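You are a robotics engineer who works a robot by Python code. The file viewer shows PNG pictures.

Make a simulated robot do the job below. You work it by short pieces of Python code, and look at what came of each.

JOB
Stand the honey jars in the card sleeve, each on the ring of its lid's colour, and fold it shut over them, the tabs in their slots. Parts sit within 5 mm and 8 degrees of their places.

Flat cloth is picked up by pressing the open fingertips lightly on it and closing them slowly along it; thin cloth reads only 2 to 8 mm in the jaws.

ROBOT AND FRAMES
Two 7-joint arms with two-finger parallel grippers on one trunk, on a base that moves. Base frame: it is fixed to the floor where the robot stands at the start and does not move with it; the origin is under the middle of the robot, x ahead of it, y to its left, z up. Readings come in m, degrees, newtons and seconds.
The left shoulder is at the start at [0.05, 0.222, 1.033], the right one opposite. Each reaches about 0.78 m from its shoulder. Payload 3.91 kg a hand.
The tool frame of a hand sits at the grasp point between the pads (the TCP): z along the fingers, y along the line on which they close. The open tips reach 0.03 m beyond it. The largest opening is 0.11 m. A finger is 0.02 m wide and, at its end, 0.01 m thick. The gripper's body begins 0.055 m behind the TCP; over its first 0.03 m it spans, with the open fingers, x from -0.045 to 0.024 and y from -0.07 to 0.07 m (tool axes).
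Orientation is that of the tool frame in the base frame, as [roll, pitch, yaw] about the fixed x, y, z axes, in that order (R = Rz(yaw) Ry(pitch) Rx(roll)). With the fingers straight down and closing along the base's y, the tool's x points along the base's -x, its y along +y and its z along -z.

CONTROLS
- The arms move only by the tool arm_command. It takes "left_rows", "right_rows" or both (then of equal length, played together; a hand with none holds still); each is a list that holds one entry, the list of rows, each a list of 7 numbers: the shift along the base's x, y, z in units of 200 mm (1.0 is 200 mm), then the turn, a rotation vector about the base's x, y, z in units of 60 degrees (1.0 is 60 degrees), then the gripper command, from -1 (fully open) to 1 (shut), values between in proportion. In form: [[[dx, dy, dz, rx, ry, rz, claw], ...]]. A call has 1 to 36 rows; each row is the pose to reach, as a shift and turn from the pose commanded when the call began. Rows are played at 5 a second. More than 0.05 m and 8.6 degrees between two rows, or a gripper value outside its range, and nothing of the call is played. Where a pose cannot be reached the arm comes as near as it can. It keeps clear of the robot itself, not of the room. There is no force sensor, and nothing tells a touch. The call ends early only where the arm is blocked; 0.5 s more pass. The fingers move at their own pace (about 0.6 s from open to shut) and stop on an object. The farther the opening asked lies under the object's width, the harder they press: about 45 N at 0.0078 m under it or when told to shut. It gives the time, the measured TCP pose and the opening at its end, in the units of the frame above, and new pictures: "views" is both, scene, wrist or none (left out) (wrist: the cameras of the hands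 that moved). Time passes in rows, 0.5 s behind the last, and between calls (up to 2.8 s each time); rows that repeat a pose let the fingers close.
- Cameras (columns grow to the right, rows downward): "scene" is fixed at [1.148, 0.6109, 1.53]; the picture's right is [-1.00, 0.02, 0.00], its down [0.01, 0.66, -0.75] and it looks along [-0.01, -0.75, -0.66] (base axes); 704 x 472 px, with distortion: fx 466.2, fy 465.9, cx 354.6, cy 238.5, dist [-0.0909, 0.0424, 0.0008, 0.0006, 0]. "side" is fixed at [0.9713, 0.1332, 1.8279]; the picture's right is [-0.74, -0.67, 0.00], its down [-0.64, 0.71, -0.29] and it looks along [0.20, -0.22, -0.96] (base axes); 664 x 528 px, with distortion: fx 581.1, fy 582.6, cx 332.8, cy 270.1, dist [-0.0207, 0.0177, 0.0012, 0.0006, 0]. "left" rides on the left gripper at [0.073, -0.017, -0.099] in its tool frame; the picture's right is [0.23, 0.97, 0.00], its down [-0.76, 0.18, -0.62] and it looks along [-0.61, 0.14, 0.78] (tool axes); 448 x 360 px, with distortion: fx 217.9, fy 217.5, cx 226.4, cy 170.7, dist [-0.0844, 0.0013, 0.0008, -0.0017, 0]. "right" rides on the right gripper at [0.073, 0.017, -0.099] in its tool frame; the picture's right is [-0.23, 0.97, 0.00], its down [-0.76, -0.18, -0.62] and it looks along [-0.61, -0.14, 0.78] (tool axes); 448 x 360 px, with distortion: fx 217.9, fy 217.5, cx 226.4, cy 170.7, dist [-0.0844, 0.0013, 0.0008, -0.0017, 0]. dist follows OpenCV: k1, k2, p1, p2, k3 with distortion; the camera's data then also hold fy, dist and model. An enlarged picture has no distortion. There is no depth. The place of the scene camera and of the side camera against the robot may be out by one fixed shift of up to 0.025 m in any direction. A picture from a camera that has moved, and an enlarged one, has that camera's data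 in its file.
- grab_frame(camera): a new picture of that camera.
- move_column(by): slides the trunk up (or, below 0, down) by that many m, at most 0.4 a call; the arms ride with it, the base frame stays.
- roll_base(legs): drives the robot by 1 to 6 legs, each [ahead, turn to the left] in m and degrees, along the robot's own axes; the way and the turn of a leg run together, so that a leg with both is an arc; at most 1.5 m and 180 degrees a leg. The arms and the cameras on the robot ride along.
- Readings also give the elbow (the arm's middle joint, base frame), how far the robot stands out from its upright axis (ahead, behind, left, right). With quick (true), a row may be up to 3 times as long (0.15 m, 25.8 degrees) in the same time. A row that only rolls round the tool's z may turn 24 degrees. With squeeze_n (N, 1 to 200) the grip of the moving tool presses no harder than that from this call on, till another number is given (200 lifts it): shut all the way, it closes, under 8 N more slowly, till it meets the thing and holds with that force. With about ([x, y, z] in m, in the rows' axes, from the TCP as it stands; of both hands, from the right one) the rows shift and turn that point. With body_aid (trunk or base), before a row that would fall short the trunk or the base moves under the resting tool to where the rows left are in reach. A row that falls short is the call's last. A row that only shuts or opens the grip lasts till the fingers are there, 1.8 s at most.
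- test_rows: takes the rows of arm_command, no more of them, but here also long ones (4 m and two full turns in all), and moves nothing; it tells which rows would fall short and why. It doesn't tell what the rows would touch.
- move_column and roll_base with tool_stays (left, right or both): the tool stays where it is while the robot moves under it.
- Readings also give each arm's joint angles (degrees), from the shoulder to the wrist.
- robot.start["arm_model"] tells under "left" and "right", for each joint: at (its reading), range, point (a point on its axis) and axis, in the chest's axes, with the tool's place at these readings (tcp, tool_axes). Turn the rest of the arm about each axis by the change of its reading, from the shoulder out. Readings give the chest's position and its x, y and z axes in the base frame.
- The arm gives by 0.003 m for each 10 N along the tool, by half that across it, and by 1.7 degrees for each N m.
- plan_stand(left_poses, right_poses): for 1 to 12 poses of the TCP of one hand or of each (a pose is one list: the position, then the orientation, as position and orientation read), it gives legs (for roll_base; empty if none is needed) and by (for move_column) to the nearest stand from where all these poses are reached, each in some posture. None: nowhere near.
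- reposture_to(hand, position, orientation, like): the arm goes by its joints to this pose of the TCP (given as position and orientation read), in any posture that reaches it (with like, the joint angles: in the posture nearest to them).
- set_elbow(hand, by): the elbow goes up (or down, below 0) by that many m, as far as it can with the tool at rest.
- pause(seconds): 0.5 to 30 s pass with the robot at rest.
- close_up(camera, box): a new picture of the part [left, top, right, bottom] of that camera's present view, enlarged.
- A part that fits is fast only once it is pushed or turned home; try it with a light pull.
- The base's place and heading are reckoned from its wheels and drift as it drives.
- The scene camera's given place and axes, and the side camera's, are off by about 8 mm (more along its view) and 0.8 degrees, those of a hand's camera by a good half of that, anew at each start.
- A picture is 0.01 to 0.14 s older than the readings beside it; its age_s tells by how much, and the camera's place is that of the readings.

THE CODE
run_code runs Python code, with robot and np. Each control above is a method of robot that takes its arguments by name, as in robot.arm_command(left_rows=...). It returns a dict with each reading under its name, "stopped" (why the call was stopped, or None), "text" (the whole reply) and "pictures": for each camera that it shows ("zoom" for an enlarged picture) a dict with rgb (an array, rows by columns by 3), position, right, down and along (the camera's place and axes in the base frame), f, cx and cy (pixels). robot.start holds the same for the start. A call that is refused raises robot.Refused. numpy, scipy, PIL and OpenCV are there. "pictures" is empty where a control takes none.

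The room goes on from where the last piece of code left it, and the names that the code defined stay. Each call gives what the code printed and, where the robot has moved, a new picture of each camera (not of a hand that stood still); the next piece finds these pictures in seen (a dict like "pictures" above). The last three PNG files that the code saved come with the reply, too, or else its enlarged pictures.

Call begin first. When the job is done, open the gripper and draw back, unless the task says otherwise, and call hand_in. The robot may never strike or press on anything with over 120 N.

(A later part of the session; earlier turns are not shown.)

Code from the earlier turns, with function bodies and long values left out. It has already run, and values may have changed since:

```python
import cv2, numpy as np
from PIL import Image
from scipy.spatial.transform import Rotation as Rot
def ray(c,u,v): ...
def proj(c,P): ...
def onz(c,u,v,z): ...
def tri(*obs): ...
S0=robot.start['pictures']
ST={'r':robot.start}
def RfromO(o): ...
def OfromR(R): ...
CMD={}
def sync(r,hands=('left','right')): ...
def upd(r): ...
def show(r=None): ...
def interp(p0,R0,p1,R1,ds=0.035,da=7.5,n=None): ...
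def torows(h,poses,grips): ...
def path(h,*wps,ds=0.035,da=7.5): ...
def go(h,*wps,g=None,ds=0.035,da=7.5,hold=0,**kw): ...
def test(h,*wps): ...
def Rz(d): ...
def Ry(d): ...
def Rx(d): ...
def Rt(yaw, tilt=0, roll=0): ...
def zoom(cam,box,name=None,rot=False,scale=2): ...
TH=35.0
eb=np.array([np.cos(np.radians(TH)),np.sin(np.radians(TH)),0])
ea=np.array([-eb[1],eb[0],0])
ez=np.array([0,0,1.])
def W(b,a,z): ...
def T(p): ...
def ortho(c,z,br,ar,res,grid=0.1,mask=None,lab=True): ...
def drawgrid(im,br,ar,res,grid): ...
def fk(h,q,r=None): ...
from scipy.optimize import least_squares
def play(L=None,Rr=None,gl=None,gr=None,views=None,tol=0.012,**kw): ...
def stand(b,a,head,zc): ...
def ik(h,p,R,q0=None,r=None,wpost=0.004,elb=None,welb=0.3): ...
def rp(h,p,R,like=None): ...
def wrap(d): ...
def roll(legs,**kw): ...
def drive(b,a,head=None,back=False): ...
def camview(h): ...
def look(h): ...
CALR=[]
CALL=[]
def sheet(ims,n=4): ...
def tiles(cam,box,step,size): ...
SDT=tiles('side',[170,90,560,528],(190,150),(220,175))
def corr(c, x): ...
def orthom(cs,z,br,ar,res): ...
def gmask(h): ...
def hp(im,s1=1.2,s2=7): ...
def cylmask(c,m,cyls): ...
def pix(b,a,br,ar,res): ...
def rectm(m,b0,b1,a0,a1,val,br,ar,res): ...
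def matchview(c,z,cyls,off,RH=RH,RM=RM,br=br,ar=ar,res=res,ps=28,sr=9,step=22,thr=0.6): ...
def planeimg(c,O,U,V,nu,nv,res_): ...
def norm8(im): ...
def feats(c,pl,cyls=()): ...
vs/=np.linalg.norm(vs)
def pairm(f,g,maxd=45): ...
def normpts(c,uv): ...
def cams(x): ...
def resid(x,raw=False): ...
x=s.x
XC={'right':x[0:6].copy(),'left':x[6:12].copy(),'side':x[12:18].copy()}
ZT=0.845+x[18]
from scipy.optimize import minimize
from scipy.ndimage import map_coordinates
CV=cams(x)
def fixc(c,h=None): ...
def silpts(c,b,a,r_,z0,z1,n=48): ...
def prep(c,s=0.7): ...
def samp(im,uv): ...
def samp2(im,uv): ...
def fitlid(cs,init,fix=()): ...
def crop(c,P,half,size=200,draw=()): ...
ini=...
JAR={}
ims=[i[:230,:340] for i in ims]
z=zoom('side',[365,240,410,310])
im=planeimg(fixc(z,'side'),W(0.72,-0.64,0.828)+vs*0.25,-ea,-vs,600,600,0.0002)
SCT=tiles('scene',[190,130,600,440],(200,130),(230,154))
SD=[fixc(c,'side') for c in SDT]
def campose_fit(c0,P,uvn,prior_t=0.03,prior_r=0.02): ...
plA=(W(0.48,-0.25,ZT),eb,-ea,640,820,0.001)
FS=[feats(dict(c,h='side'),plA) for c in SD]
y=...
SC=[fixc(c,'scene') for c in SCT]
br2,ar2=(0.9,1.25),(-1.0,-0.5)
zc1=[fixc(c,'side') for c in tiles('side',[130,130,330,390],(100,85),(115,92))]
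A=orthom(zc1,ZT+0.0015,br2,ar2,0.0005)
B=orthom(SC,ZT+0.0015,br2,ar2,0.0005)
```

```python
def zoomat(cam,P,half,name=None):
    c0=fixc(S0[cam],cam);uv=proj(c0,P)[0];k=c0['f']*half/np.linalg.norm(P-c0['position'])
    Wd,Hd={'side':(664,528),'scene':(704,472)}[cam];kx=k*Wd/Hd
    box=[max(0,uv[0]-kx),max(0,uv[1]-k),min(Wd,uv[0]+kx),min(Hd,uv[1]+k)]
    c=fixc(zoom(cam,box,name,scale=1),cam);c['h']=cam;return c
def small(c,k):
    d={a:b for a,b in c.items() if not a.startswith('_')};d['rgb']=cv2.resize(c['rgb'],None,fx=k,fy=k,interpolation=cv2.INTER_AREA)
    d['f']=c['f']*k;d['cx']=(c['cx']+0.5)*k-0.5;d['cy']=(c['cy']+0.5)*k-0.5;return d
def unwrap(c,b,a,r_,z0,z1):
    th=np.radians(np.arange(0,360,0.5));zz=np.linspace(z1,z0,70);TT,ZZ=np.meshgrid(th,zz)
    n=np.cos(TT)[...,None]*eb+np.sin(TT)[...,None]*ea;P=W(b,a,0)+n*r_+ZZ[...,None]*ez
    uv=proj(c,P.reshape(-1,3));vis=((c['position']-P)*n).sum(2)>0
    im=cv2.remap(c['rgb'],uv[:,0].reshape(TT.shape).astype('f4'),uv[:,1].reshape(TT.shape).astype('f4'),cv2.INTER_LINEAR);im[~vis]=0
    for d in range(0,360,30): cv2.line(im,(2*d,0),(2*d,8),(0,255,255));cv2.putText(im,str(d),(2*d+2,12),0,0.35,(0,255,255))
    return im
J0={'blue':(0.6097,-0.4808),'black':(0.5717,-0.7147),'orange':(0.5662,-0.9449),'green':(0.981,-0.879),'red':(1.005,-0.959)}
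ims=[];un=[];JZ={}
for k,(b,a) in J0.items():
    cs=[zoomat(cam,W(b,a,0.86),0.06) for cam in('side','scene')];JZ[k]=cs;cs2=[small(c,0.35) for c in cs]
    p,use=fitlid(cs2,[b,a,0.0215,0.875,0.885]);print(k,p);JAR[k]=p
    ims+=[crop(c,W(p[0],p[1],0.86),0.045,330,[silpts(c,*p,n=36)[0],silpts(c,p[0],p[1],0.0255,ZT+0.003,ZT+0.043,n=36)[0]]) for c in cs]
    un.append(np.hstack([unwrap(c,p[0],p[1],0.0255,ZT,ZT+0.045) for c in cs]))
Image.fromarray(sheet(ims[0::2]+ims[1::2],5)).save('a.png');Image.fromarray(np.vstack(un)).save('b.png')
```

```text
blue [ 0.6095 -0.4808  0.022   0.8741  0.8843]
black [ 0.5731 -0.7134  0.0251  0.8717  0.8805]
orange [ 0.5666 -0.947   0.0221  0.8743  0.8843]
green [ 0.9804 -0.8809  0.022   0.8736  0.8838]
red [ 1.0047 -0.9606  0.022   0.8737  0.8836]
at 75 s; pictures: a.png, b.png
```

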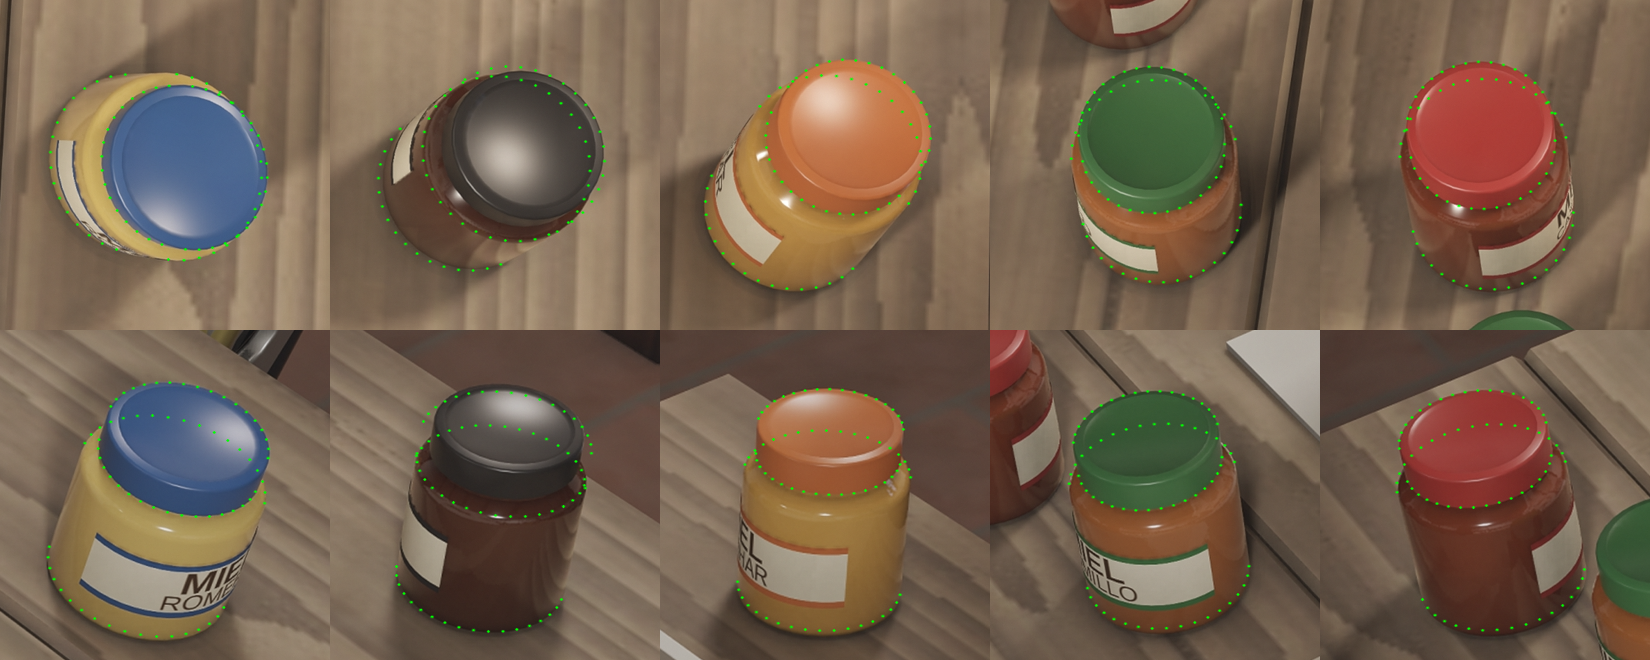

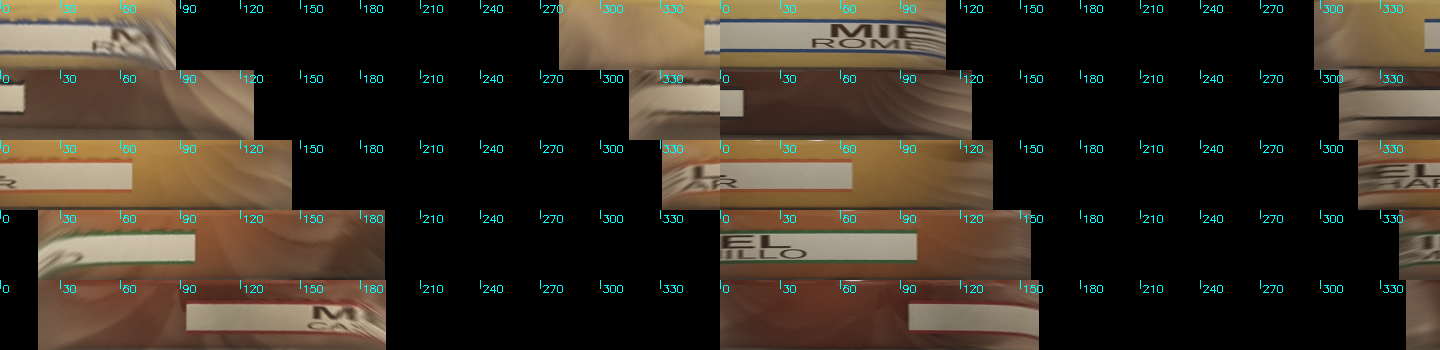

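```python
JAR['black']=np.array([0.5717,-0.7147,0.022,0.874,0.884])
LAB={'blue':90,'black':-86,'orange':-32,'green':0}
def gw(w): return float(np.clip(1-w/0.055,-1,1))
def RB(yaw,tilt=0,roll=0): return Rt(TH+yaw,tilt,roll)
for p,yw in [((0.61,-0.481,0.874),-30),((0.755,-0.42,0.874),60),((0.755,-0.42,0.97),60),((0.572,-0.715,0.874),70),((0.572,-0.715,0.99),70),((0.745,-0.31,0.874),-24)]:
    q,e,ea_,pts=ik('left',W(*p),RB(yw));print(q.round(),round(e,4),round(ea_,2),T(pts[3]))
r=go('left',(W(0.6095,-0.4808,1.02),RB(-30)),(W(0.6095,-0.4808,0.94),None),g=gw(0.085));c=fixc(look('left'));show()
p,_=fitlid([c],JAR['blue'],fix=(2,3,4));print(p)
```

```text
[  83.   23. -105.  104. -101.   74. -128.] 0.0 0.01 [ 0.5533 -0.21    1.1459]
[ 80.  20. -98.  69. -95.  76. -71.] 0.0 0.01 [ 0.5559 -0.2232  1.1344]
[  93.   22. -101.   74.  -84.   82.  -70.] 0.0 0.01 [ 0.557  -0.2135  1.1991]
[  74.  -20.  -98.   65. -103.   82.  -23.] 0.0001 0.04 [ 0.5382 -0.4317  1.1091]
[ 95. -20. -97.  71. -82.  84. -21.] 0.0001 0.03 [ 0.5495 -0.4285  1.2092]
[  81.   37.  -98.   77.  -94.   75. -164.] 0.0 0.02 [ 0.52   -0.1466  1.1418]
  dev left 0.0041 0.4
t 78.4 stopped None base [0.4934, -0.3087, 36.0] chest [0.4925, -0.3064, 1.1828] out [0.434, 0.293, 0.376, 0.582]
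left [0.7773, -0.0424, 0.939] [179.8, -0.1, -175.2] w 0.0852 q [101.5, 21.1, -113.3, 106.8, -84.9, 69.0, -128.3] elb [0.5796, 0.1382, 1.2315]
right [0.9266, -0.4475, 1.1199] [179.8, -0.1, -145.3] w 0.1099 q [111.2, 92.3, -81.5, 127.9, -71.2, 113.5, -139.5] elb [0.8454, -0.699, 1.1896]
[ 0.607  -0.4805  0.022   0.8741  0.8843]
at 78 s; pictures: scene, left, side
```

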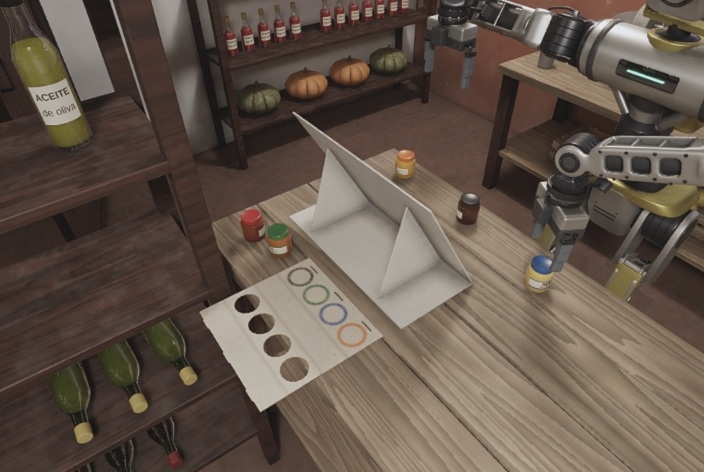

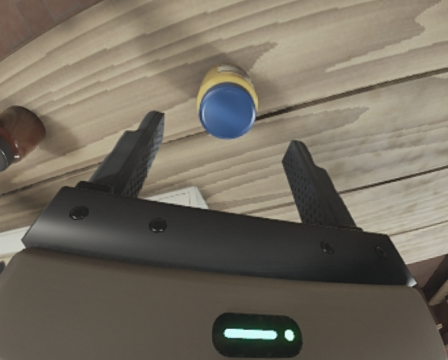

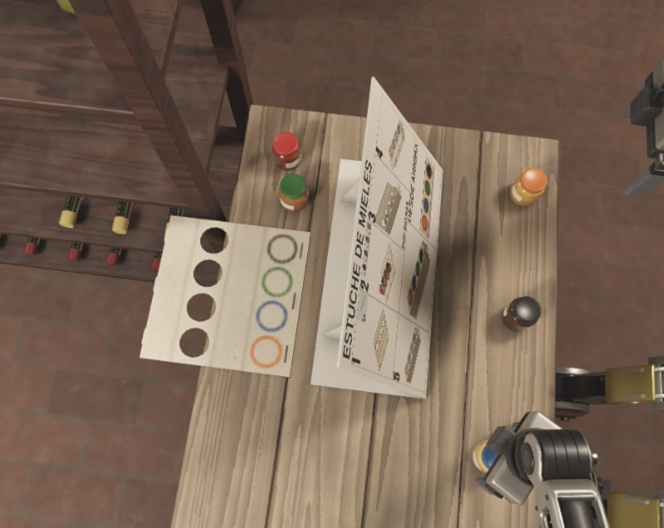

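```python
for i in range(4):
    c=look('left');cc=fixc(c);p,_=fitlid([cc],JAR['blue'],fix=(2,3,4))
    print(T(c['tp']),ST['r']['chest position'],ST['r']['chest axes'][2],'cam in tool',c['tR'].T@(c['position']-c['tp']),'jar',p[:2])
print(T(CMD['left'][0]))
for c in CALL: print(c['tR'].T@(c['position']-c['tp']),c['tR'].T@c['along'])
```

```text
[ 0.6125 -0.4805  0.9391] [0.4925, -0.3064, 1.1828] [0.0, 0.0, 1.0] cam in tool [ 0.0734 -0.017  -0.1003] jar [ 0.6069 -0.4806]
[ 0.6125 -0.4805  0.939 ] [0.4925, -0.3064, 1.1828] [0.0, 0.0, 1.0] cam in tool [ 0.0734 -0.0172 -0.1003] jar [ 0.6069 -0.4806]
[ 0.6125 -0.4805  0.939 ] [0.4925, -0.3064, 1.1828] [0.0, 0.0, 1.0] cam in tool [ 0.0734 -0.017  -0.1004] jar [ 0.607  -0.4806]
[ 0.6125 -0.4805  0.939 ] [0.4925, -0.3064, 1.1828] [0.0, 0.0, 1.0] cam in tool [ 0.0734 -0.0172 -0.1003] jar [ 0.6069 -0.4805]
[ 0.6095 -0.4808  0.94  ]
[ 0.0729 -0.017  -0.1004] [-0.6072  0.1445  0.7812]
[ 0.0718 -0.0162 -0.1005] [-0.6077  0.1414  0.7815]
[ 0.0739 -0.0171 -0.1005] [-0.6072  0.1401  0.7821]
[ 0.0725 -0.0171 -0.0985] [-0.6058  0.1429  0.7828]
[ 0.0725 -0.0179 -0.0995] [-0.6062  0.1421  0.7825]
[ 0.0725 -0.0171 -0.1003] [-0.605   0.1395  0.784 ]
[ 0.0734 -0.0177 -0.0991] [-0.6057  0.1406  0.7832]
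at 81 s; pictures: scene, side
```

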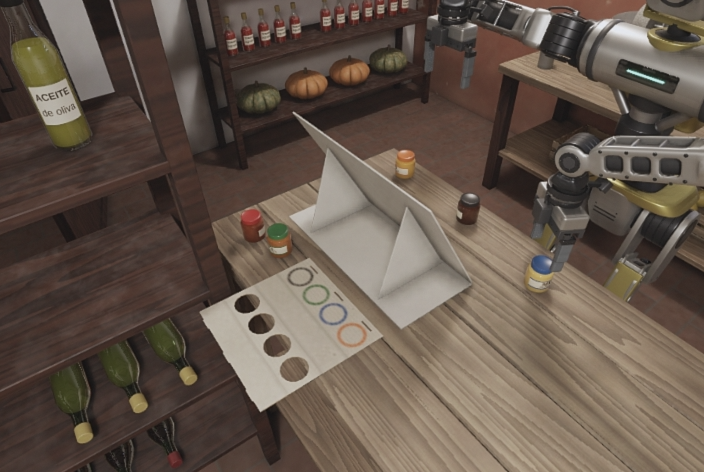

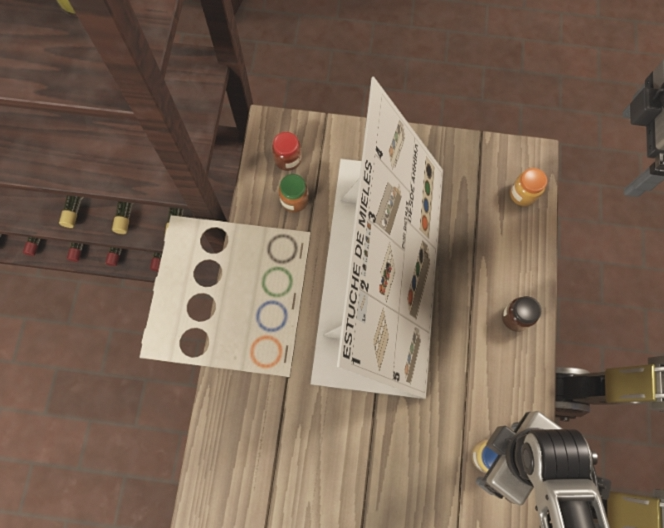

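```python
plB=(W(0.48,-0.05,ZT),eb,-ea,640,1020,0.001)
JALL=[(JAR[k][0],JAR[k][1],0.032,ZT,ZT+0.066) for k in JAR]
def mkdb(cs,cy,near=False):
    out=[]
    for c in cs:
        f=feats(c,plB,cy)
        if f is None: continue
        t=T(f['P']);ok=(t[:,0]>0.503)&(t[:,0]<1.085)&(t[:,1]>-1.06)&(t[:,1]<-0.085)
        if c['h']=='side': ok&=~((t[:,0]>0.70)&(t[:,0]<0.915)&(t[:,1]<-0.545))
        elif c['h']=='scene': ok&=~((t[:,0]>0.59)&(t[:,0]<0.915)&(t[:,1]<-0.545))
        else: ok&=~((t[:,0]>0.69)&(t[:,1]<-0.47))
        ok&=~((t[:,0]>0.935)&(t[:,1]<-0.555)&(t[:,1]>-0.83))
        f={k:v[ok] for k,v in f.items()}
        if ok.sum()>10: out.append(f)
    return out
DB=mkdb([dict(c,h='side') for c in SD]+[dict(c,h='scene') for c in SC]+[CV[i] for i in(0,2,7,9,13)],JALL);print([len(f['xy']) for f in DB])
def locate(c,maxd=15,pt=0.003,pr=0.004,cy=()):
    f=feats(c,plB,cy);Ps=[];Us=[];seen_=set()
    for g in DB:
        for a,b in pairm(f,g,maxd):
            if a in seen_: continue
            seen_.add(a);Ps.append(g['P'][b]);Us.append(f['uv'][a])
    if len(Ps)<10: return None
    y,e,m=campose_fit(c,np.array(Ps),normpts(c,Us),pt,pr);c2=corr(c,y)
    return c2,len(Ps),m,np.array(Ps),np.array(Us)
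c2,n,m,_,_=locate(cc);print(n,m,T(c2['position']-cc['position']))
p,_=fitlid([c2],JAR['blue'],fix=(2,3,4));print(p)
MOUNT={}
for h,cs in(('left',CALL),('right',CALR)):
    idx=range(7,14) if h=='left' else range(7)
    t=np.mean([c['tR'].T@(fixc(c)['position']-c['tp']) for c in cs],0)
    Rm=Rot.from_matrix([c['tR'].T@np.stack([fixc(c)[k] for k in('right','down','along')],1) for c in cs]).mean().as_matrix();MOUNT[h]=(t,Rm);print(h,t)
def toolfromcam(c):
    t,Rm=MOUNT[c['h']];R=np.stack([c['right'],c['down'],c['along']],1)@Rm.T;return c['position']-R@t,R
print(T(toolfromcam(c2)[0]),OfromR(toolfromcam(c2)[1]))
```

```text
[399, 264, 1065, 636, 726, 835, 612, 629, 418, 423, 481, 453, 488, 1789, 1674, 257, 1823, 1788, 1013, 908, 1566, 1363, 1388]
346 0.27198772463955556 [0.0021 0.     0.0008]
[ 0.6096 -0.4808  0.022   0.8741  0.8843]
left [ 0.0712 -0.0195 -0.1014]
right [ 0.0716  0.0204 -0.1049]
[ 0.6141 -0.4801  0.9403] [ 179.7362   -0.0778 -175.2081]
at 81 s; pictures: none, as the robot has not moved
```

```python
ODO={'R':np.eye(3),'t':np.zeros(3)}
def upd(r):
    if 'left_position' in r and not r.get('_w'):
        r=dict(r);r['_w']=True;R,t=ODO['R'],ODO['t']
        for h in('left','right'):
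            r[h+'_position']=R@np.array(r[h+'_position'])+t;r[h+'_orientation']=OfromR(R@RfromO(r[h+'_orientation']));r[h+'_elbow']=R@np.array(r[h+'_elbow'])+t
        r['chest position']=R@np.array(r['chest position'])+t;r['chest axes']=(R@np.array(r['chest axes']).T).T
        x_,y_,hd=r['robot x, y, heading'];p=R@np.array([x_,y_,0])+t;r['robot x, y, heading']=[p[0],p[1],hd+np.degrees(np.arctan2(R[1,0],R[0,0]))]
        ST['r']=r
    return r
def torows(h,poses,grips):
    p0,R0=CMD[h];Ro=ODO['R'].T
    return [[*(Ro@(p-p0)/0.2).tolist(),*(Ro@np.degrees(Rot.from_matrix(R@R0.T).as_rotvec())/60).tolist(),float(g)] for (p,R),g in zip(poses,grips)]
def rp(h,p,R,like=None):
    kw={} if like is None else {'like':[float(x) for x in like]};Ro=ODO['R'].T
    r=upd(robot.reposture_to(hand=h,position=[float(x) for x in Ro@(np.array(p)-ODO['t'])],orientation=[float(x) for x in OfromR(Ro@R)],**kw));sync(r,[h])
    if r['stopped']: print(r['text']);raise RuntimeError('stopped')
    return r
def handcam(h,c):
    # mount-corrected camera in the world frame
    c=corr(c,XC[h]);c['h']=h;R,t=ODO['R'],ODO['t'];c['position']=R@c['position']+t
    for k in('right','down','along'): c[k]=R@c[k]
    return c
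def look(h,wait=0.6):
    if wait: upd(robot.pause(seconds=wait))
    return handcam(h,robot.grab_frame(camera=h)['pictures'][h])
def show(r=None):
    r=r or ST['r'];x_,y_,hd=r['robot x, y, heading']
    print('t',r['t'],'base(b,a)',T([x_,y_,0])[:2],'head',round(wrap(hd-TH),1),'chest z',round(r['chest position'][2],3),'out',r['stands out'])
    for h in('left','right'): print(h,T(r[h+'_position']),OfromR(Rz(-TH)@RfromO(r[h+'_orientation'])).round(1),'w',r[h+'_gripper_width'],'q',r[h+'_joint angles'],'elb',T(r[h+'_elbow']).round(3))
def fix(h,cy=(),apply=True,**kw):
    c=look(h);o=locate(c,cy=cy,**kw)
    if o is None: print('no fix');return c
    c2=o[0];p,R=toolfromcam(c2);dr=np.degrees(Rot.from_matrix(R@CMD[h][1].T).as_rotvec())
    print('fix',h,'n',o[1],'res',round(o[2],2),'true-cmd',T(p-CMD[h][0]),'rot',T(dr).round(2),'true-read',T(p-ST['r'][h+'_position']))
    if apply and o[1]>=25: CMD[h]=(p,R)
    return c2
def grip(h,w,n=3,**kw):
    ps=[CMD[h]]*n
    r=play(L=ps,gl=gw(w),**kw) if h=='left' else play(Rr=ps,gr=gw(w),**kw)
    print('width',r[h+'_gripper_width']);return r
ZG=0.872
fix('left')
go('left',(W(0.6095,-0.4808,0.935),RB(-30)),hold=1);fix('left')
go('left',(W(0.6095,-0.4808,ZG),RB(-30)),ds=0.015,hold=1)
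grip('left',0,n=6,squeeze_n=20);show()
```

```text
fix left n 369 res 0.28 true-cmd [0.0047 0.0009 0.0003] rot [ 0.21 -0.04 -0.23] true-read [0.0017 0.0006 0.0013]
fix left n 332 res 0.28 true-cmd [-0.001   0.0001  0.0003] rot [-0.2   0.23  0.28] true-read [0.001  0.0013 0.001 ]
  dev left 0.0041 0.4
  dev left 0.0044 0.5
width 0.0505
t 87.8 base(b,a) [ 0.2271 -0.5359] head 1.0 chest z 1.184 out [0.428, 0.293, 0.363, 0.582]
left [ 0.6053 -0.4815  0.8707] [179.7   0.2 149.7] w 0.0505 q [94.6, 18.3, -119.3, 104.3, -93.1, 62.0, -125.2] elb [ 0.559 -0.235  1.198]
right [ 0.5024 -0.898   1.1199] [179.8  -0.1 179.7] w 0.1099 q [111.2, 92.4, -81.6, 128.0, -71.2, 113.4, -139.5] elb [ 0.292 -1.057  1.191]
at 88 s; pictures: scene, left, side
```

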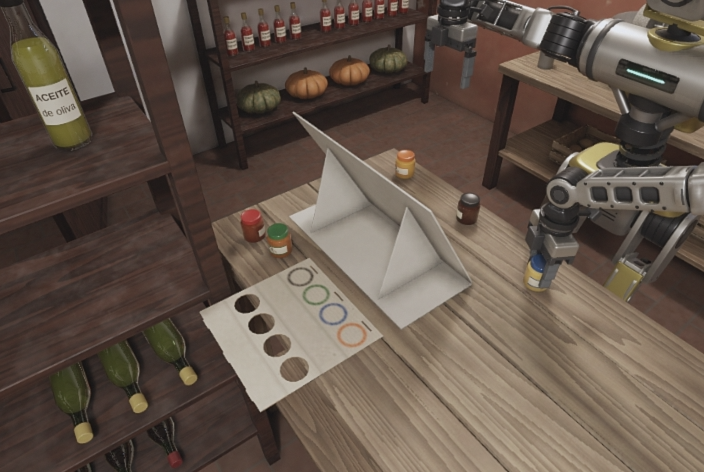

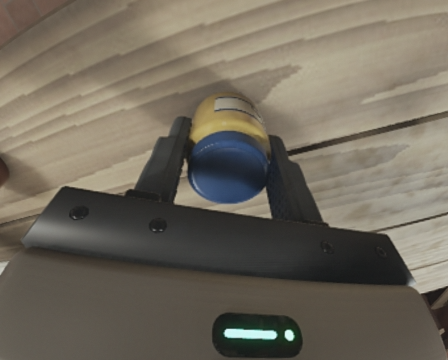

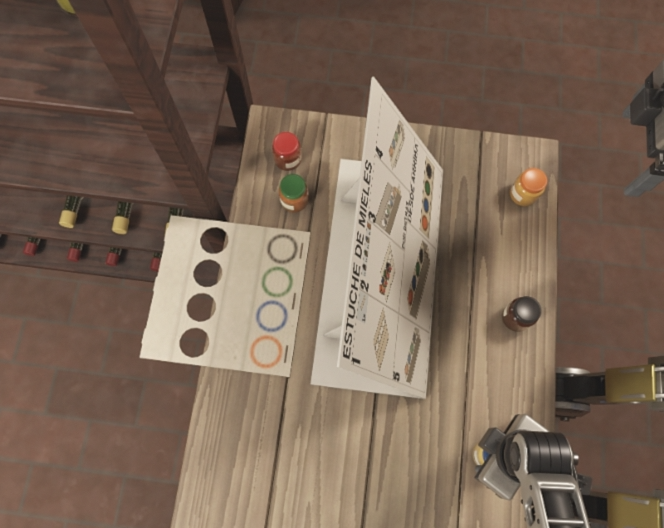

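```python
def toolcam(h,c):
    t,Rm=MOUNT[h];d={a:b for a,b in c.items() if not a.startswith('_')};d['position']=t;d['right'],d['down'],d['along']=Rm.T;return d
def atpose(h,c,p,R):
    t,Rm=MOUNT[h];d={a:b for a,b in c.items() if not a.startswith('_')};d['position']=p+R@t;d['right'],d['down'],d['along']=(R@Rm).T;return d
def inhand(h,dz=0.012,name=None):
    # lid in the tool frame; dz = lid top above TCP
    z=zoom(h,[150,90,300,210]);z=small(z,0.6);d=atpose(h,z,W(0,0,0),RB(0));d['h']='z'
    p,_=fitlid([d],[0,0,0.022,dz-0.0102,dz],fix=(2,3,4))
    p2,_=fitlid([d],p,fix=(2,))
    if name: Image.fromarray(crop(d,W(p[0],p[1],0),0.04,500,[silpts(d,*p)[0],silpts(d,p[0],p[1],0.0255,dz-0.057,dz-0.017)[0]])).save(name)
    o=RB(0).T@W(p[0],p[1],0);print('jar in tool x,y',o[:2],'free fit',p2);return o
c2=fix('left',apply=False);o=inhand('left',0.8843-T(toolfromcam(c2)[0])[2],'a.png')
go('left',(W(0.6095,-0.4808,0.92),None),ds=0.015)
go('left',(W(0.755,-0.42,0.92),RB(60)),ds=0.02,hold=1)
fix('left',apply=False);show()
```

```text
fix left n 82 res 0.26 true-cmd [-0.0015 -0.0001  0.0005] rot [ 0.02 -0.41 -0.27] true-read [0.0027 0.0005 0.0018]
jar in tool x,y [-0.0017 -0.0015] free fit [ 0.0018 -0.0014  0.022   0.0012  0.0117]
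  dev left 0.0035 0.5
  dev left 0.0032 0.4
fix left n 437 res 0.22 true-cmd [-0.0048 -0.004   0.0014] rot [0.13 0.14 0.05] true-read [-0.0032 -0.0015  0.001 ]
t 94.1 base(b,a) [ 0.2271 -0.5359] head 1.0 chest z 1.184 out [0.587, 0.293, 0.374, 0.582]
left [ 0.7534 -0.4225  0.9204] [ 179.8    0.1 -119.8] w 0.0 q [96.4, 18.6, -116.3, 72.3, -76.2, 69.3, -70.8] elb [ 0.562 -0.23   1.209]
right [ 0.5024 -0.898   1.12  ] [179.8  -0.1 179.7] w 0.1099 q [111.0, 92.6, -81.8, 128.2, -71.5, 113.1, -139.6] elb [ 0.288 -1.052  1.19 ]
at 94 s; pictures: scene, left, side, a.png
```

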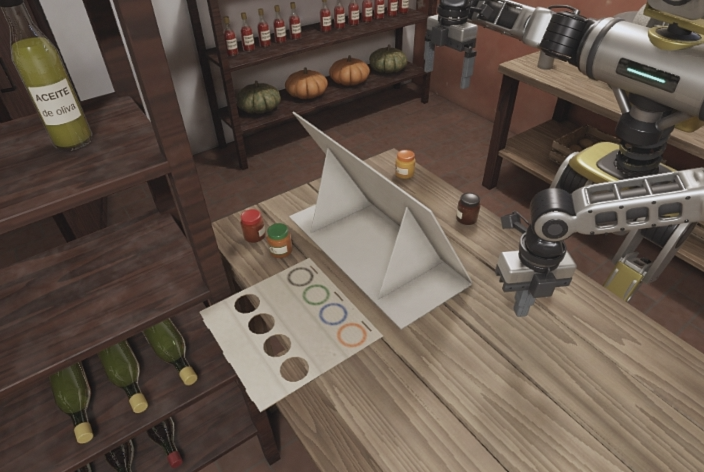

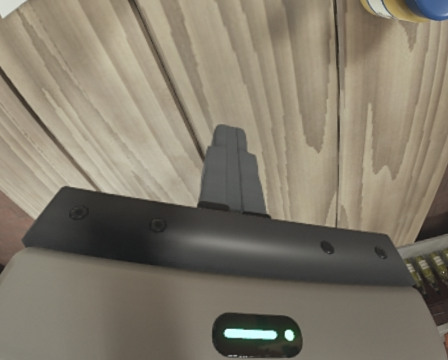

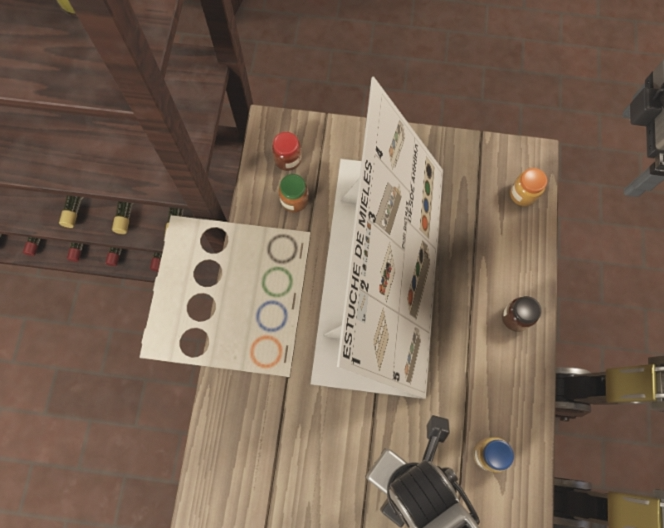

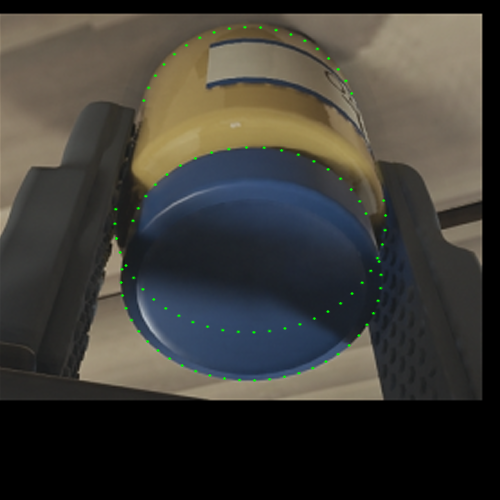

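```python
z=zoom('left',[160,100,300,230]);d=toolcam('left',z)
im=z['rgb'].copy()
for zz,col in((0.03,(255,0,0)),(0.02,(255,255,0)),(0.01,(0,255,0)),(0.0,(0,255,255)),(-0.01,(0,0,255))):
    P=np.array([[0.01,-0.01,zz],[0.01,0,zz],[0.01,0.01,zz]]);
    for u in proj(d,P): cv2.circle(im,tuple(u.round().astype(int).tolist()),2,col,-1)
Image.fromarray(im).resize((896,716),Image.LANCZOS).save('a.png')
def findjar(k,b,a,name=None,z0=0.0):
    cs=[zoomat(cam,W(b,a,0.86),0.06) for cam in('side','scene')];cs2=[small(c,0.35) for c in cs]
    p,use=fitlid(cs2,[b,a,0.022,0.874+z0,0.884+z0],fix=(2,));print(k,p)
    ims=[crop(c,W(p[0],p[1],0.86),0.045,330,[silpts(c,*p,n=36)[0],silpts(c,p[0],p[1],0.0255,ZT+z0+0.003,ZT+z0+0.043,n=36)[0]]) for c in cs]
    un=np.vstack([unwrap(c,p[0],p[1],0.0255,ZT+z0,ZT+z0+0.045) for c in cs])
    out=np.vstack([np.hstack(ims+[np.zeros((330,60,3),'u1')]),un])
    if name: Image.fromarray(out).save(name)
    return p,out
p,_=findjar('blue',0.606,-0.484,'b.png')
c=zoomat('scene',W(0.753,-0.422,0.95),0.1,'c.png')
print(T(onz(c,352,236,0.95)))
```

```text
blue [ 0.6088 -0.4832  0.022   0.8724  0.8814]
[ 0.751 -0.42   0.95 ]
at 94 s; pictures: a.png, b.png, c.png
```

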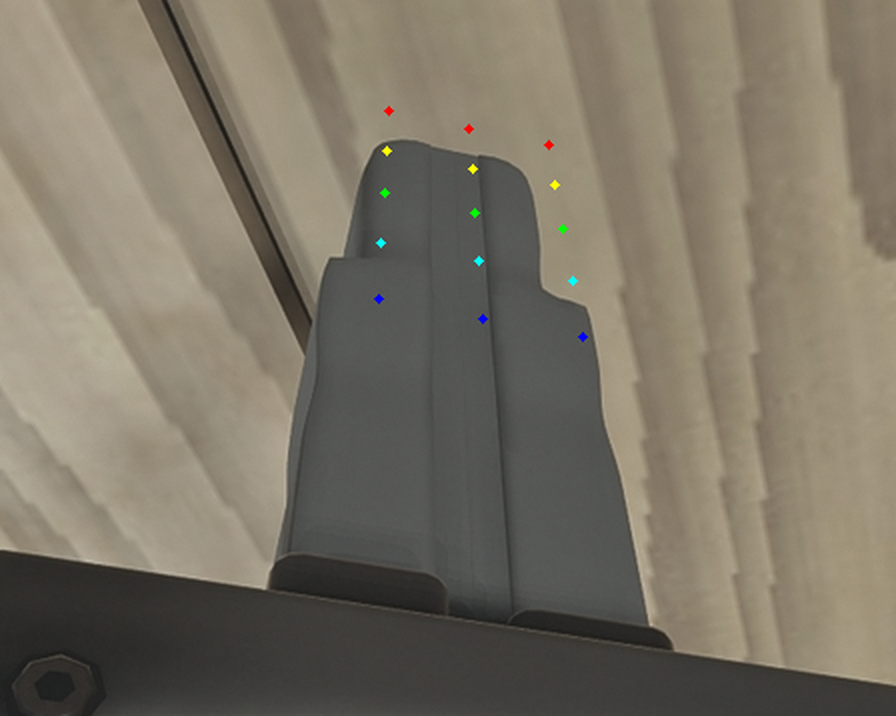

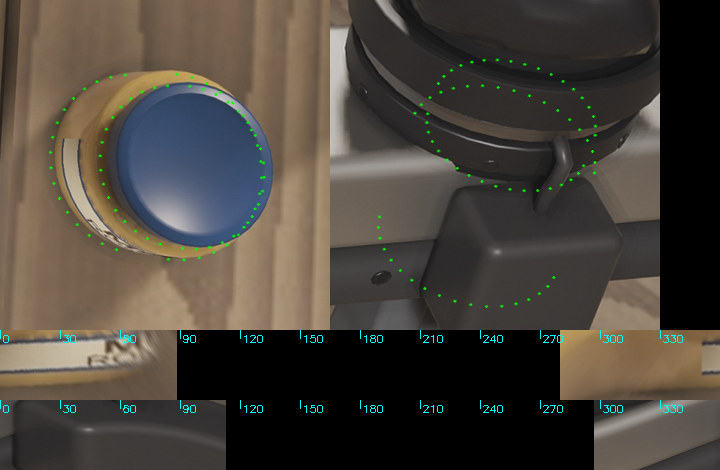

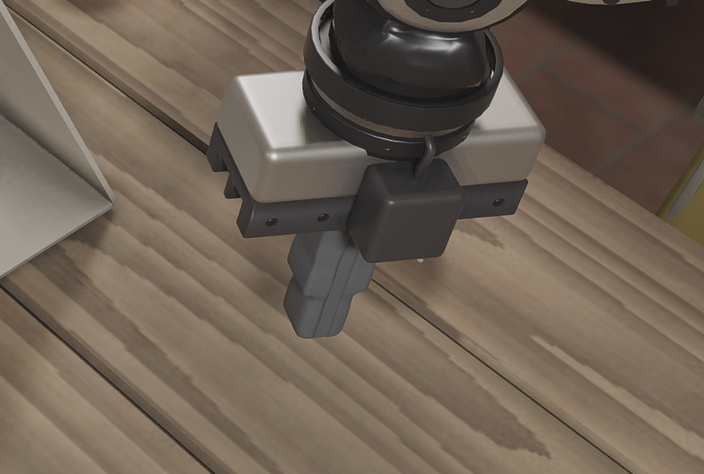

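```python
go('left',(W(0.72,-0.42,0.95),RB(20)),(W(0.606,-0.483,0.95),RB(-30)),g=gw(0.085),hold=2,squeeze_n=200)
c2=fix('left');p,_=fitlid([c2],[0.606,-0.483,0.022,0.8741,0.8843],fix=(2,3,4));print(p);JAR['blue']=p
ZG=0.864
go('left',(W(p[0],p[1],0.93),RB(-30)),hold=1);fix('left')
go('left',(W(p[0],p[1],ZG),RB(-30)),ds=0.015,hold=1)
grip('left',0,n=6);show()
zoomat('scene',W(p[0],p[1],0.87),0.06,'a.png')
for dz in(0.004,0.008):
    r=go('left',(W(p[0],p[1],ZG+dz),None),hold=2);print(r['left_gripper_width'],T(r['left_position']))
zoomat('scene',W(p[0],p[1],0.87),0.06,'b.png')
inhand('left',0.8843-ZG,'c.png')
```

```text
dev left 0.0031 0.4
fix left n 342 res 0.26 true-cmd [-0.0017  0.001  -0.0002] rot [-0.   -0.43  0.13] true-read [0.001  0.0015 0.0005]
[ 0.6072 -0.4839  0.022   0.8741  0.8843]
fix left n 312 res 0.26 true-cmd [ 0.0007 -0.0004  0.0002] rot [ 0.25  0.06 -0.4 ] true-read [0.0018 0.0016 0.0001]
width 0.0499
t 102.5 base(b,a) [ 0.2271 -0.5359] head 1.0 chest z 1.184 out [0.429, 0.293, 0.362, 0.582]
left [ 0.6061 -0.485   0.8653] [-179.7   -0.2  150.1] w 0.0499 q [92.3, 18.1, -117.8, 102.7, -93.7, 63.1, -125.7] elb [ 0.562 -0.231  1.186]
right [ 0.5024 -0.898   1.12  ] [179.8  -0.1 179.7] w 0.1099 q [111.2, 92.4, -81.6, 128.0, -71.2, 113.4, -139.5] elb [ 0.292 -1.056  1.187]
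  dev left 0.003 0.4
0.0499 [ 0.6058 -0.4864  0.867 ]
0.0499 [ 0.6062 -0.4865  0.8719]
jar in tool x,y [0. 0.] free fit [0.     0.     0.022  0.0101 0.0203]
at 104 s; pictures: scene, left, side, a.png, b.png, c.png
```

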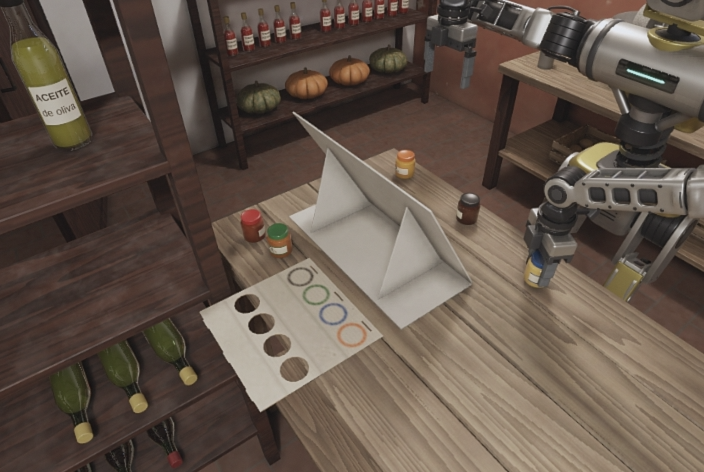

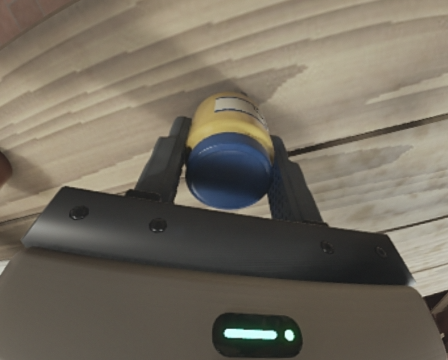

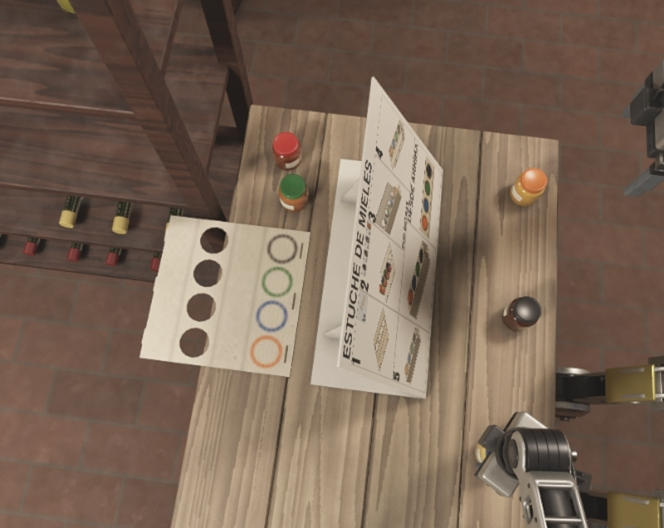

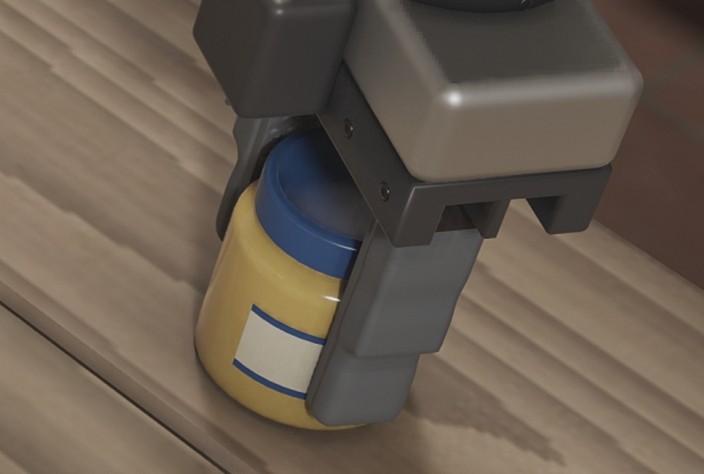

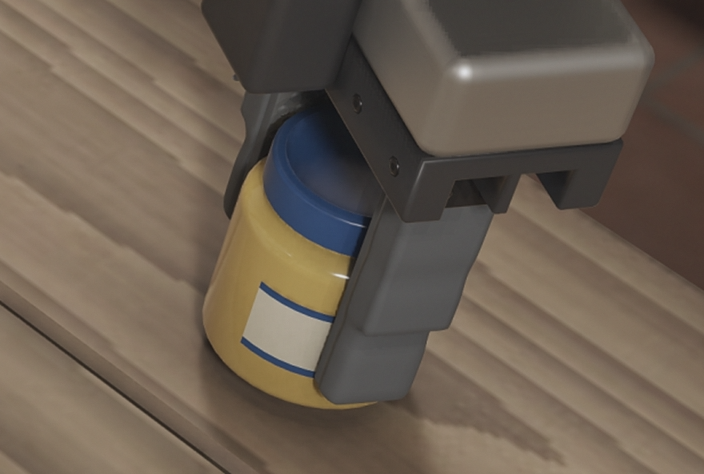

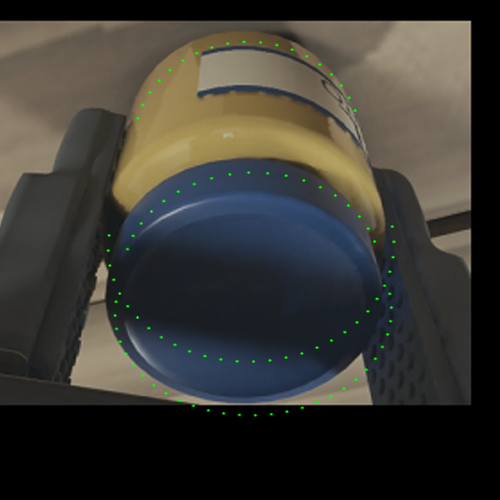

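```python
def inhand(h,dz=0.02,name=None):
    z=zoom(h,[140,85,320,230]);z=small(z,0.7);d=atpose(h,z,W(0,0,0),RB(0));d['h']='z'
    p,u=fitlid([d],[0.001,-0.0015 if h=='left' else 0,0.022,dz-0.0102,dz],fix=(2,3,4))
    p2,_=fitlid([d],p,fix=(2,))
    if name: Image.fromarray(crop(d,W(p[0],p[1],0),0.04,500,[silpts(d,*p2)[0],silpts(d,p2[0],p2[1],0.0255,p2[4]-0.057,p2[4]-0.017)[0]])).save(name)
    o=RB(0).T@W(p[0],p[1],0);print('jar in tool x,y',o[:2],'free fit',p2,len(u));return o
inhand('left',0.019,'a.png')
r=upd(robot.pause(seconds=3));print(r['left_gripper_width'])
inhand('left',0.019)
r=go('left',(W(0.607,-0.484,ZG+0.016),None),ds=0.004,hold=2);print(r['left_gripper_width'])
inhand('left',0.019,'b.png')
```

```text
jar in tool x,y [ 0.0015 -0.0017] free fit [-0.0011 -0.0017  0.022   0.0081  0.0187] 1
0.0499
jar in tool x,y [ 0.0015 -0.0017] free fit [-0.0015 -0.0017  0.022   0.0087  0.019 ] 1
0.0499
jar in tool x,y [ 0.0015 -0.0017] free fit [-0.0018 -0.0018  0.022   0.0093  0.0192] 1
at 108 s; pictures: scene, left, side, a.png, b.png
```

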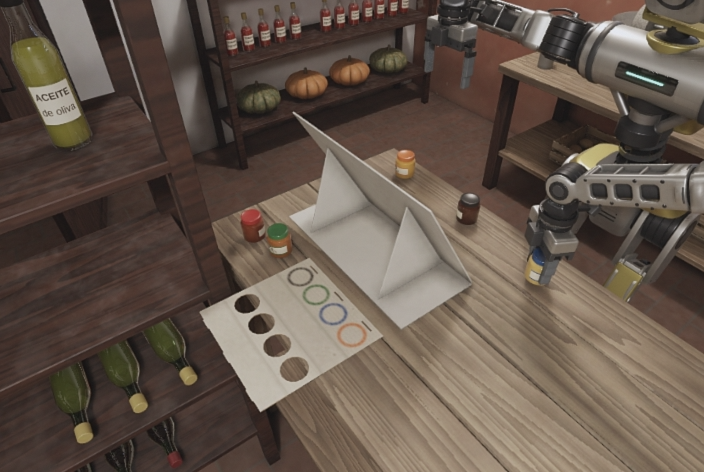

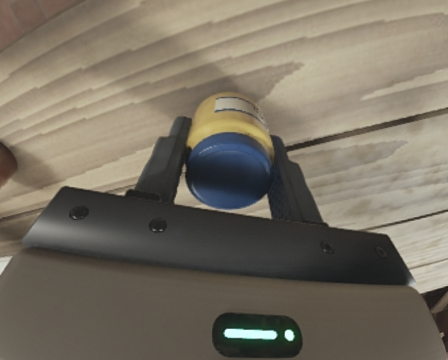

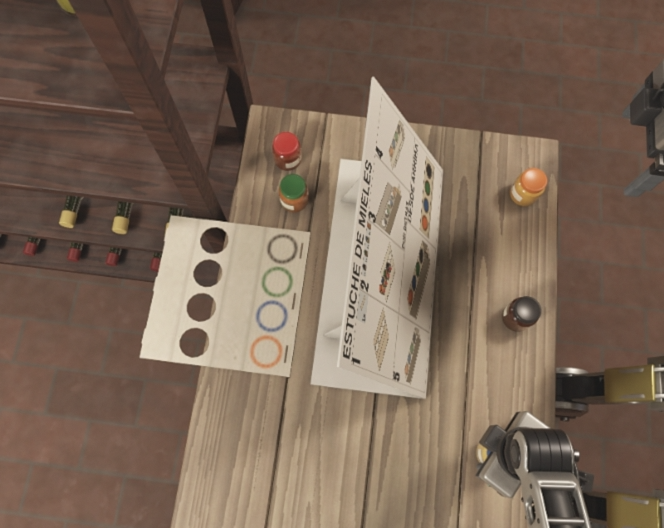

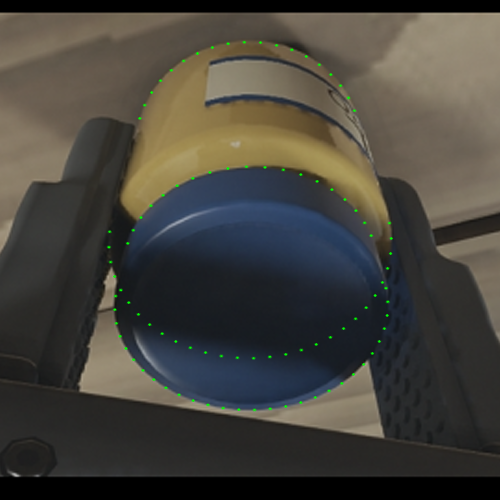

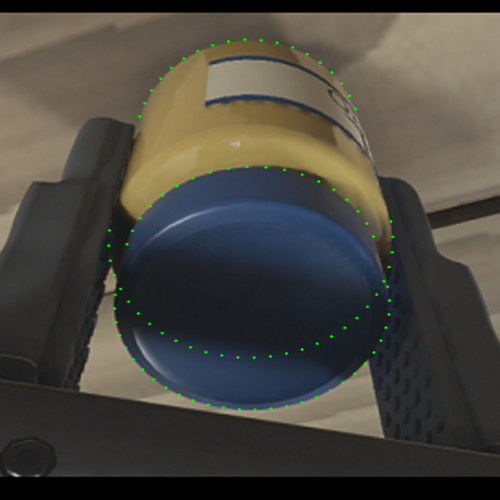

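```python
MOUNT['left']=(MOUNT['left'][0]+[0,0.0017,0],MOUNT['left'][1])
r=go('left',(W(0.755,-0.42,ZG+0.016),RB(60)),ds=0.012,da=5,hold=1);print(r['left_gripper_width'])
inhand('left',0.019)
fix('left')
r=go('left',(W(0.755,-0.42,ZG+0.0005),RB(60)),ds=0.004,hold=2);print(r['left_gripper_width'])
fix('left',apply=False);inhand('left',0.019)
grip('left',0.085,n=3)
go('left',(W(0.755,-0.42,0.95),None),ds=0.02)
go('left',(W(0.60,-0.50,1.0),RB(70)),(W(0.5717,-0.7147,0.97),RB(70)),hold=1)
c2=fix('left');p,_=fitlid([c2],JAR['black'],fix=(2,3,4));print(p)
JAR['blue'],_=findjar('blue',0.755,-0.42,'a.png');show()
```

```text
0.0499
jar in tool x,y [ 0.0014 -0.0001] free fit [-0.0014 -0.0001  0.022   0.0088  0.0189] 1
fix left n 156 res 0.22 true-cmd [-0.0025 -0.0054  0.0013] rot [-0.17 -0.19  0.16] true-read [-0.0013 -0.0033  0.0016]
0.0499
fix left n 105 res 0.2 true-cmd [ 0.0001 -0.0006  0.0015] rot [-0.12 -0.02  0.17] true-read [ 0.0006 -0.0031  0.0031]
jar in tool x,y [ 0.0014 -0.0001] free fit [-0.0014 -0.0001  0.022   0.0089  0.0189] 1
  dev left 0.0052 0.1
width 0.0851
  dev left 0.0048 0.1
  dev left 0.0048 0.4
fix left n 166 res 0.3 true-cmd [ 0.0022  0.0049 -0.0012] rot [0.36 0.14 0.2 ] true-read [ 0.0019  0.0002 -0.0008]
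[ 0.5712 -0.7142  0.022   0.874   0.884 ]
blue [ 0.7544 -0.4218  0.022   0.8738  0.8841]
t 121.2 base(b,a) [ 0.2271 -0.5359] head 1.0 chest z 1.178 out [0.404, 0.293, 0.293, 0.582]
left [ 0.572  -0.71    0.9696] [ 179.8    0.2 -109.9] w 0.0851 q [102.0, -20.9, -106.1, 71.6, -72.3, 74.9, -22.2] elb [ 0.54  -0.433  1.227]
right [ 0.5024 -0.898   1.1199] [179.8  -0.1 179.7] w 0.1099 q [111.5, 91.8, -80.7, 127.4, -70.5, 114.4, -139.2] elb [ 0.293 -1.054  1.186]
at 121 s; pictures: scene, left, side, a.png
```

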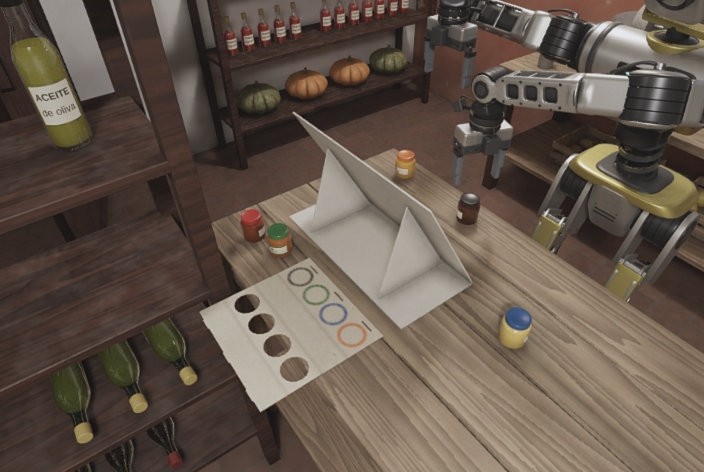

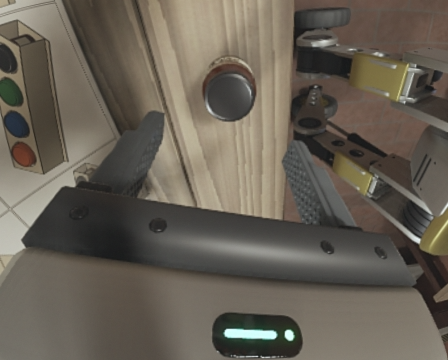

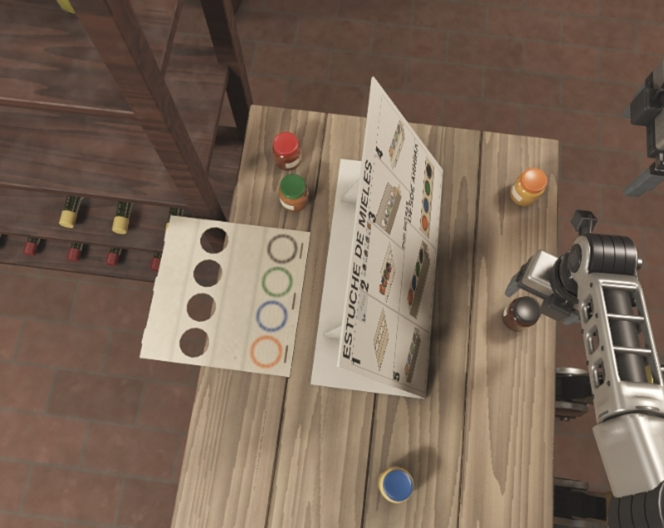

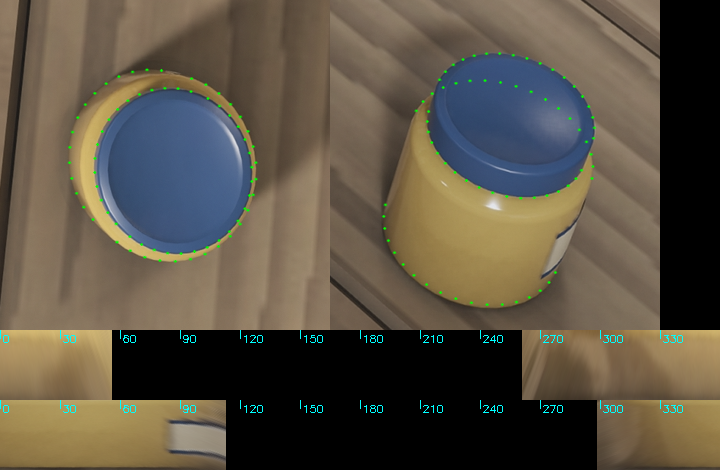

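```python
def pick(h,b,a,yaw,z=None,w=0.085,cy=(),dz=0.019):
    z=ZG if z is None else z
    go(h,(W(b,a,z+0.066),RB(yaw)),g=gw(w),hold=1,ds=0.025);fix(h,cy=cy)
    go(h,(W(b,a,z),RB(yaw)),ds=0.015,hold=1)
    r=grip(h,0,n=6)
    assert 0.046<r[h+'_gripper_width']<0.054
    r=go(h,(W(b,a,z+0.016),None),ds=0.005,hold=2);print('lifted',r[h+'_gripper_width'])
    assert 0.046<r[h+'_gripper_width']<0.054
    return inhand(h,dz)
def put(h,b,a,yaw,z=None,o=None,w=0.085,cy=()):
    z=ZG if z is None else z
    off=np.zeros(3) if o is None else RB(yaw)@np.r_[o[:2],0]
    fix(h,cy=cy)
    r=go(h,(W(b,a,z)-off,RB(yaw)),ds=0.004,hold=2)
    grip(h,w,n=3)
    go(h,(W(b,a,z+0.085)-off,None),ds=0.02)
o=pick('left',0.5715,-0.7145,70)
r=go('left',(W(0.57,-0.55,ZG+0.016),RB(50)),(W(0.60,-0.35,ZG+0.016),RB(0)),(W(0.745,-0.31,ZG+0.016),RB(-24)),ds=0.015,da=5,hold=1);print(r['left_gripper_width'])
inhand('left',0.019)
put('left',0.745,-0.31,-24);show()
```

```text
fix left n 100 res 0.25 true-cmd [0.0008 0.0003 0.0004] rot [-0.43 -0.   -0.31] true-read [0.0012 0.001  0.0004]
  dev left 0.0033 0.2
  dev left 0.0035 0.5
width 0.0498
lifted 0.0498
jar in tool x,y [-0.0004  0.0012] free fit [0.0025 0.0019 0.022  0.0075 0.0173] 1
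0.0498
jar in tool x,y [-0.001  -0.0008] free fit [ 0.004  -0.0005  0.022   0.0046  0.0165] 1
fix left n 36 res 0.24 true-cmd [-0.0031 -0.004  -0.0001] rot [-0.29 -0.39  0.11] true-read [-0.0011 -0.0029  0.0005]
  dev left 0.0049 0.1
  dev left 0.005 0.5
width 0.0854
  dev left 0.0033 0.4
t 139.8 base(b,a) [ 0.2271 -0.5359] head 1.0 chest z 1.182 out [0.571, 0.293, 0.456, 0.582]
left [ 0.7461 -0.3069  0.9493] [-180.    -0.4  156.1] w 0.0854 q [101.4, 36.0, -116.8, 80.0, -76.8, 72.5, -164.9] elb [ 0.519 -0.148  1.223]
right [ 0.5024 -0.898   1.1199] [179.8  -0.1 179.7] w 0.1099 q [106.4, 92.3, -76.5, 127.8, -70.9, 113.5, -139.5] elb [ 0.288 -1.057  1.187]
at 140 s; pictures: scene, left, side, 231_zoom.png, 234_zoom.png
```

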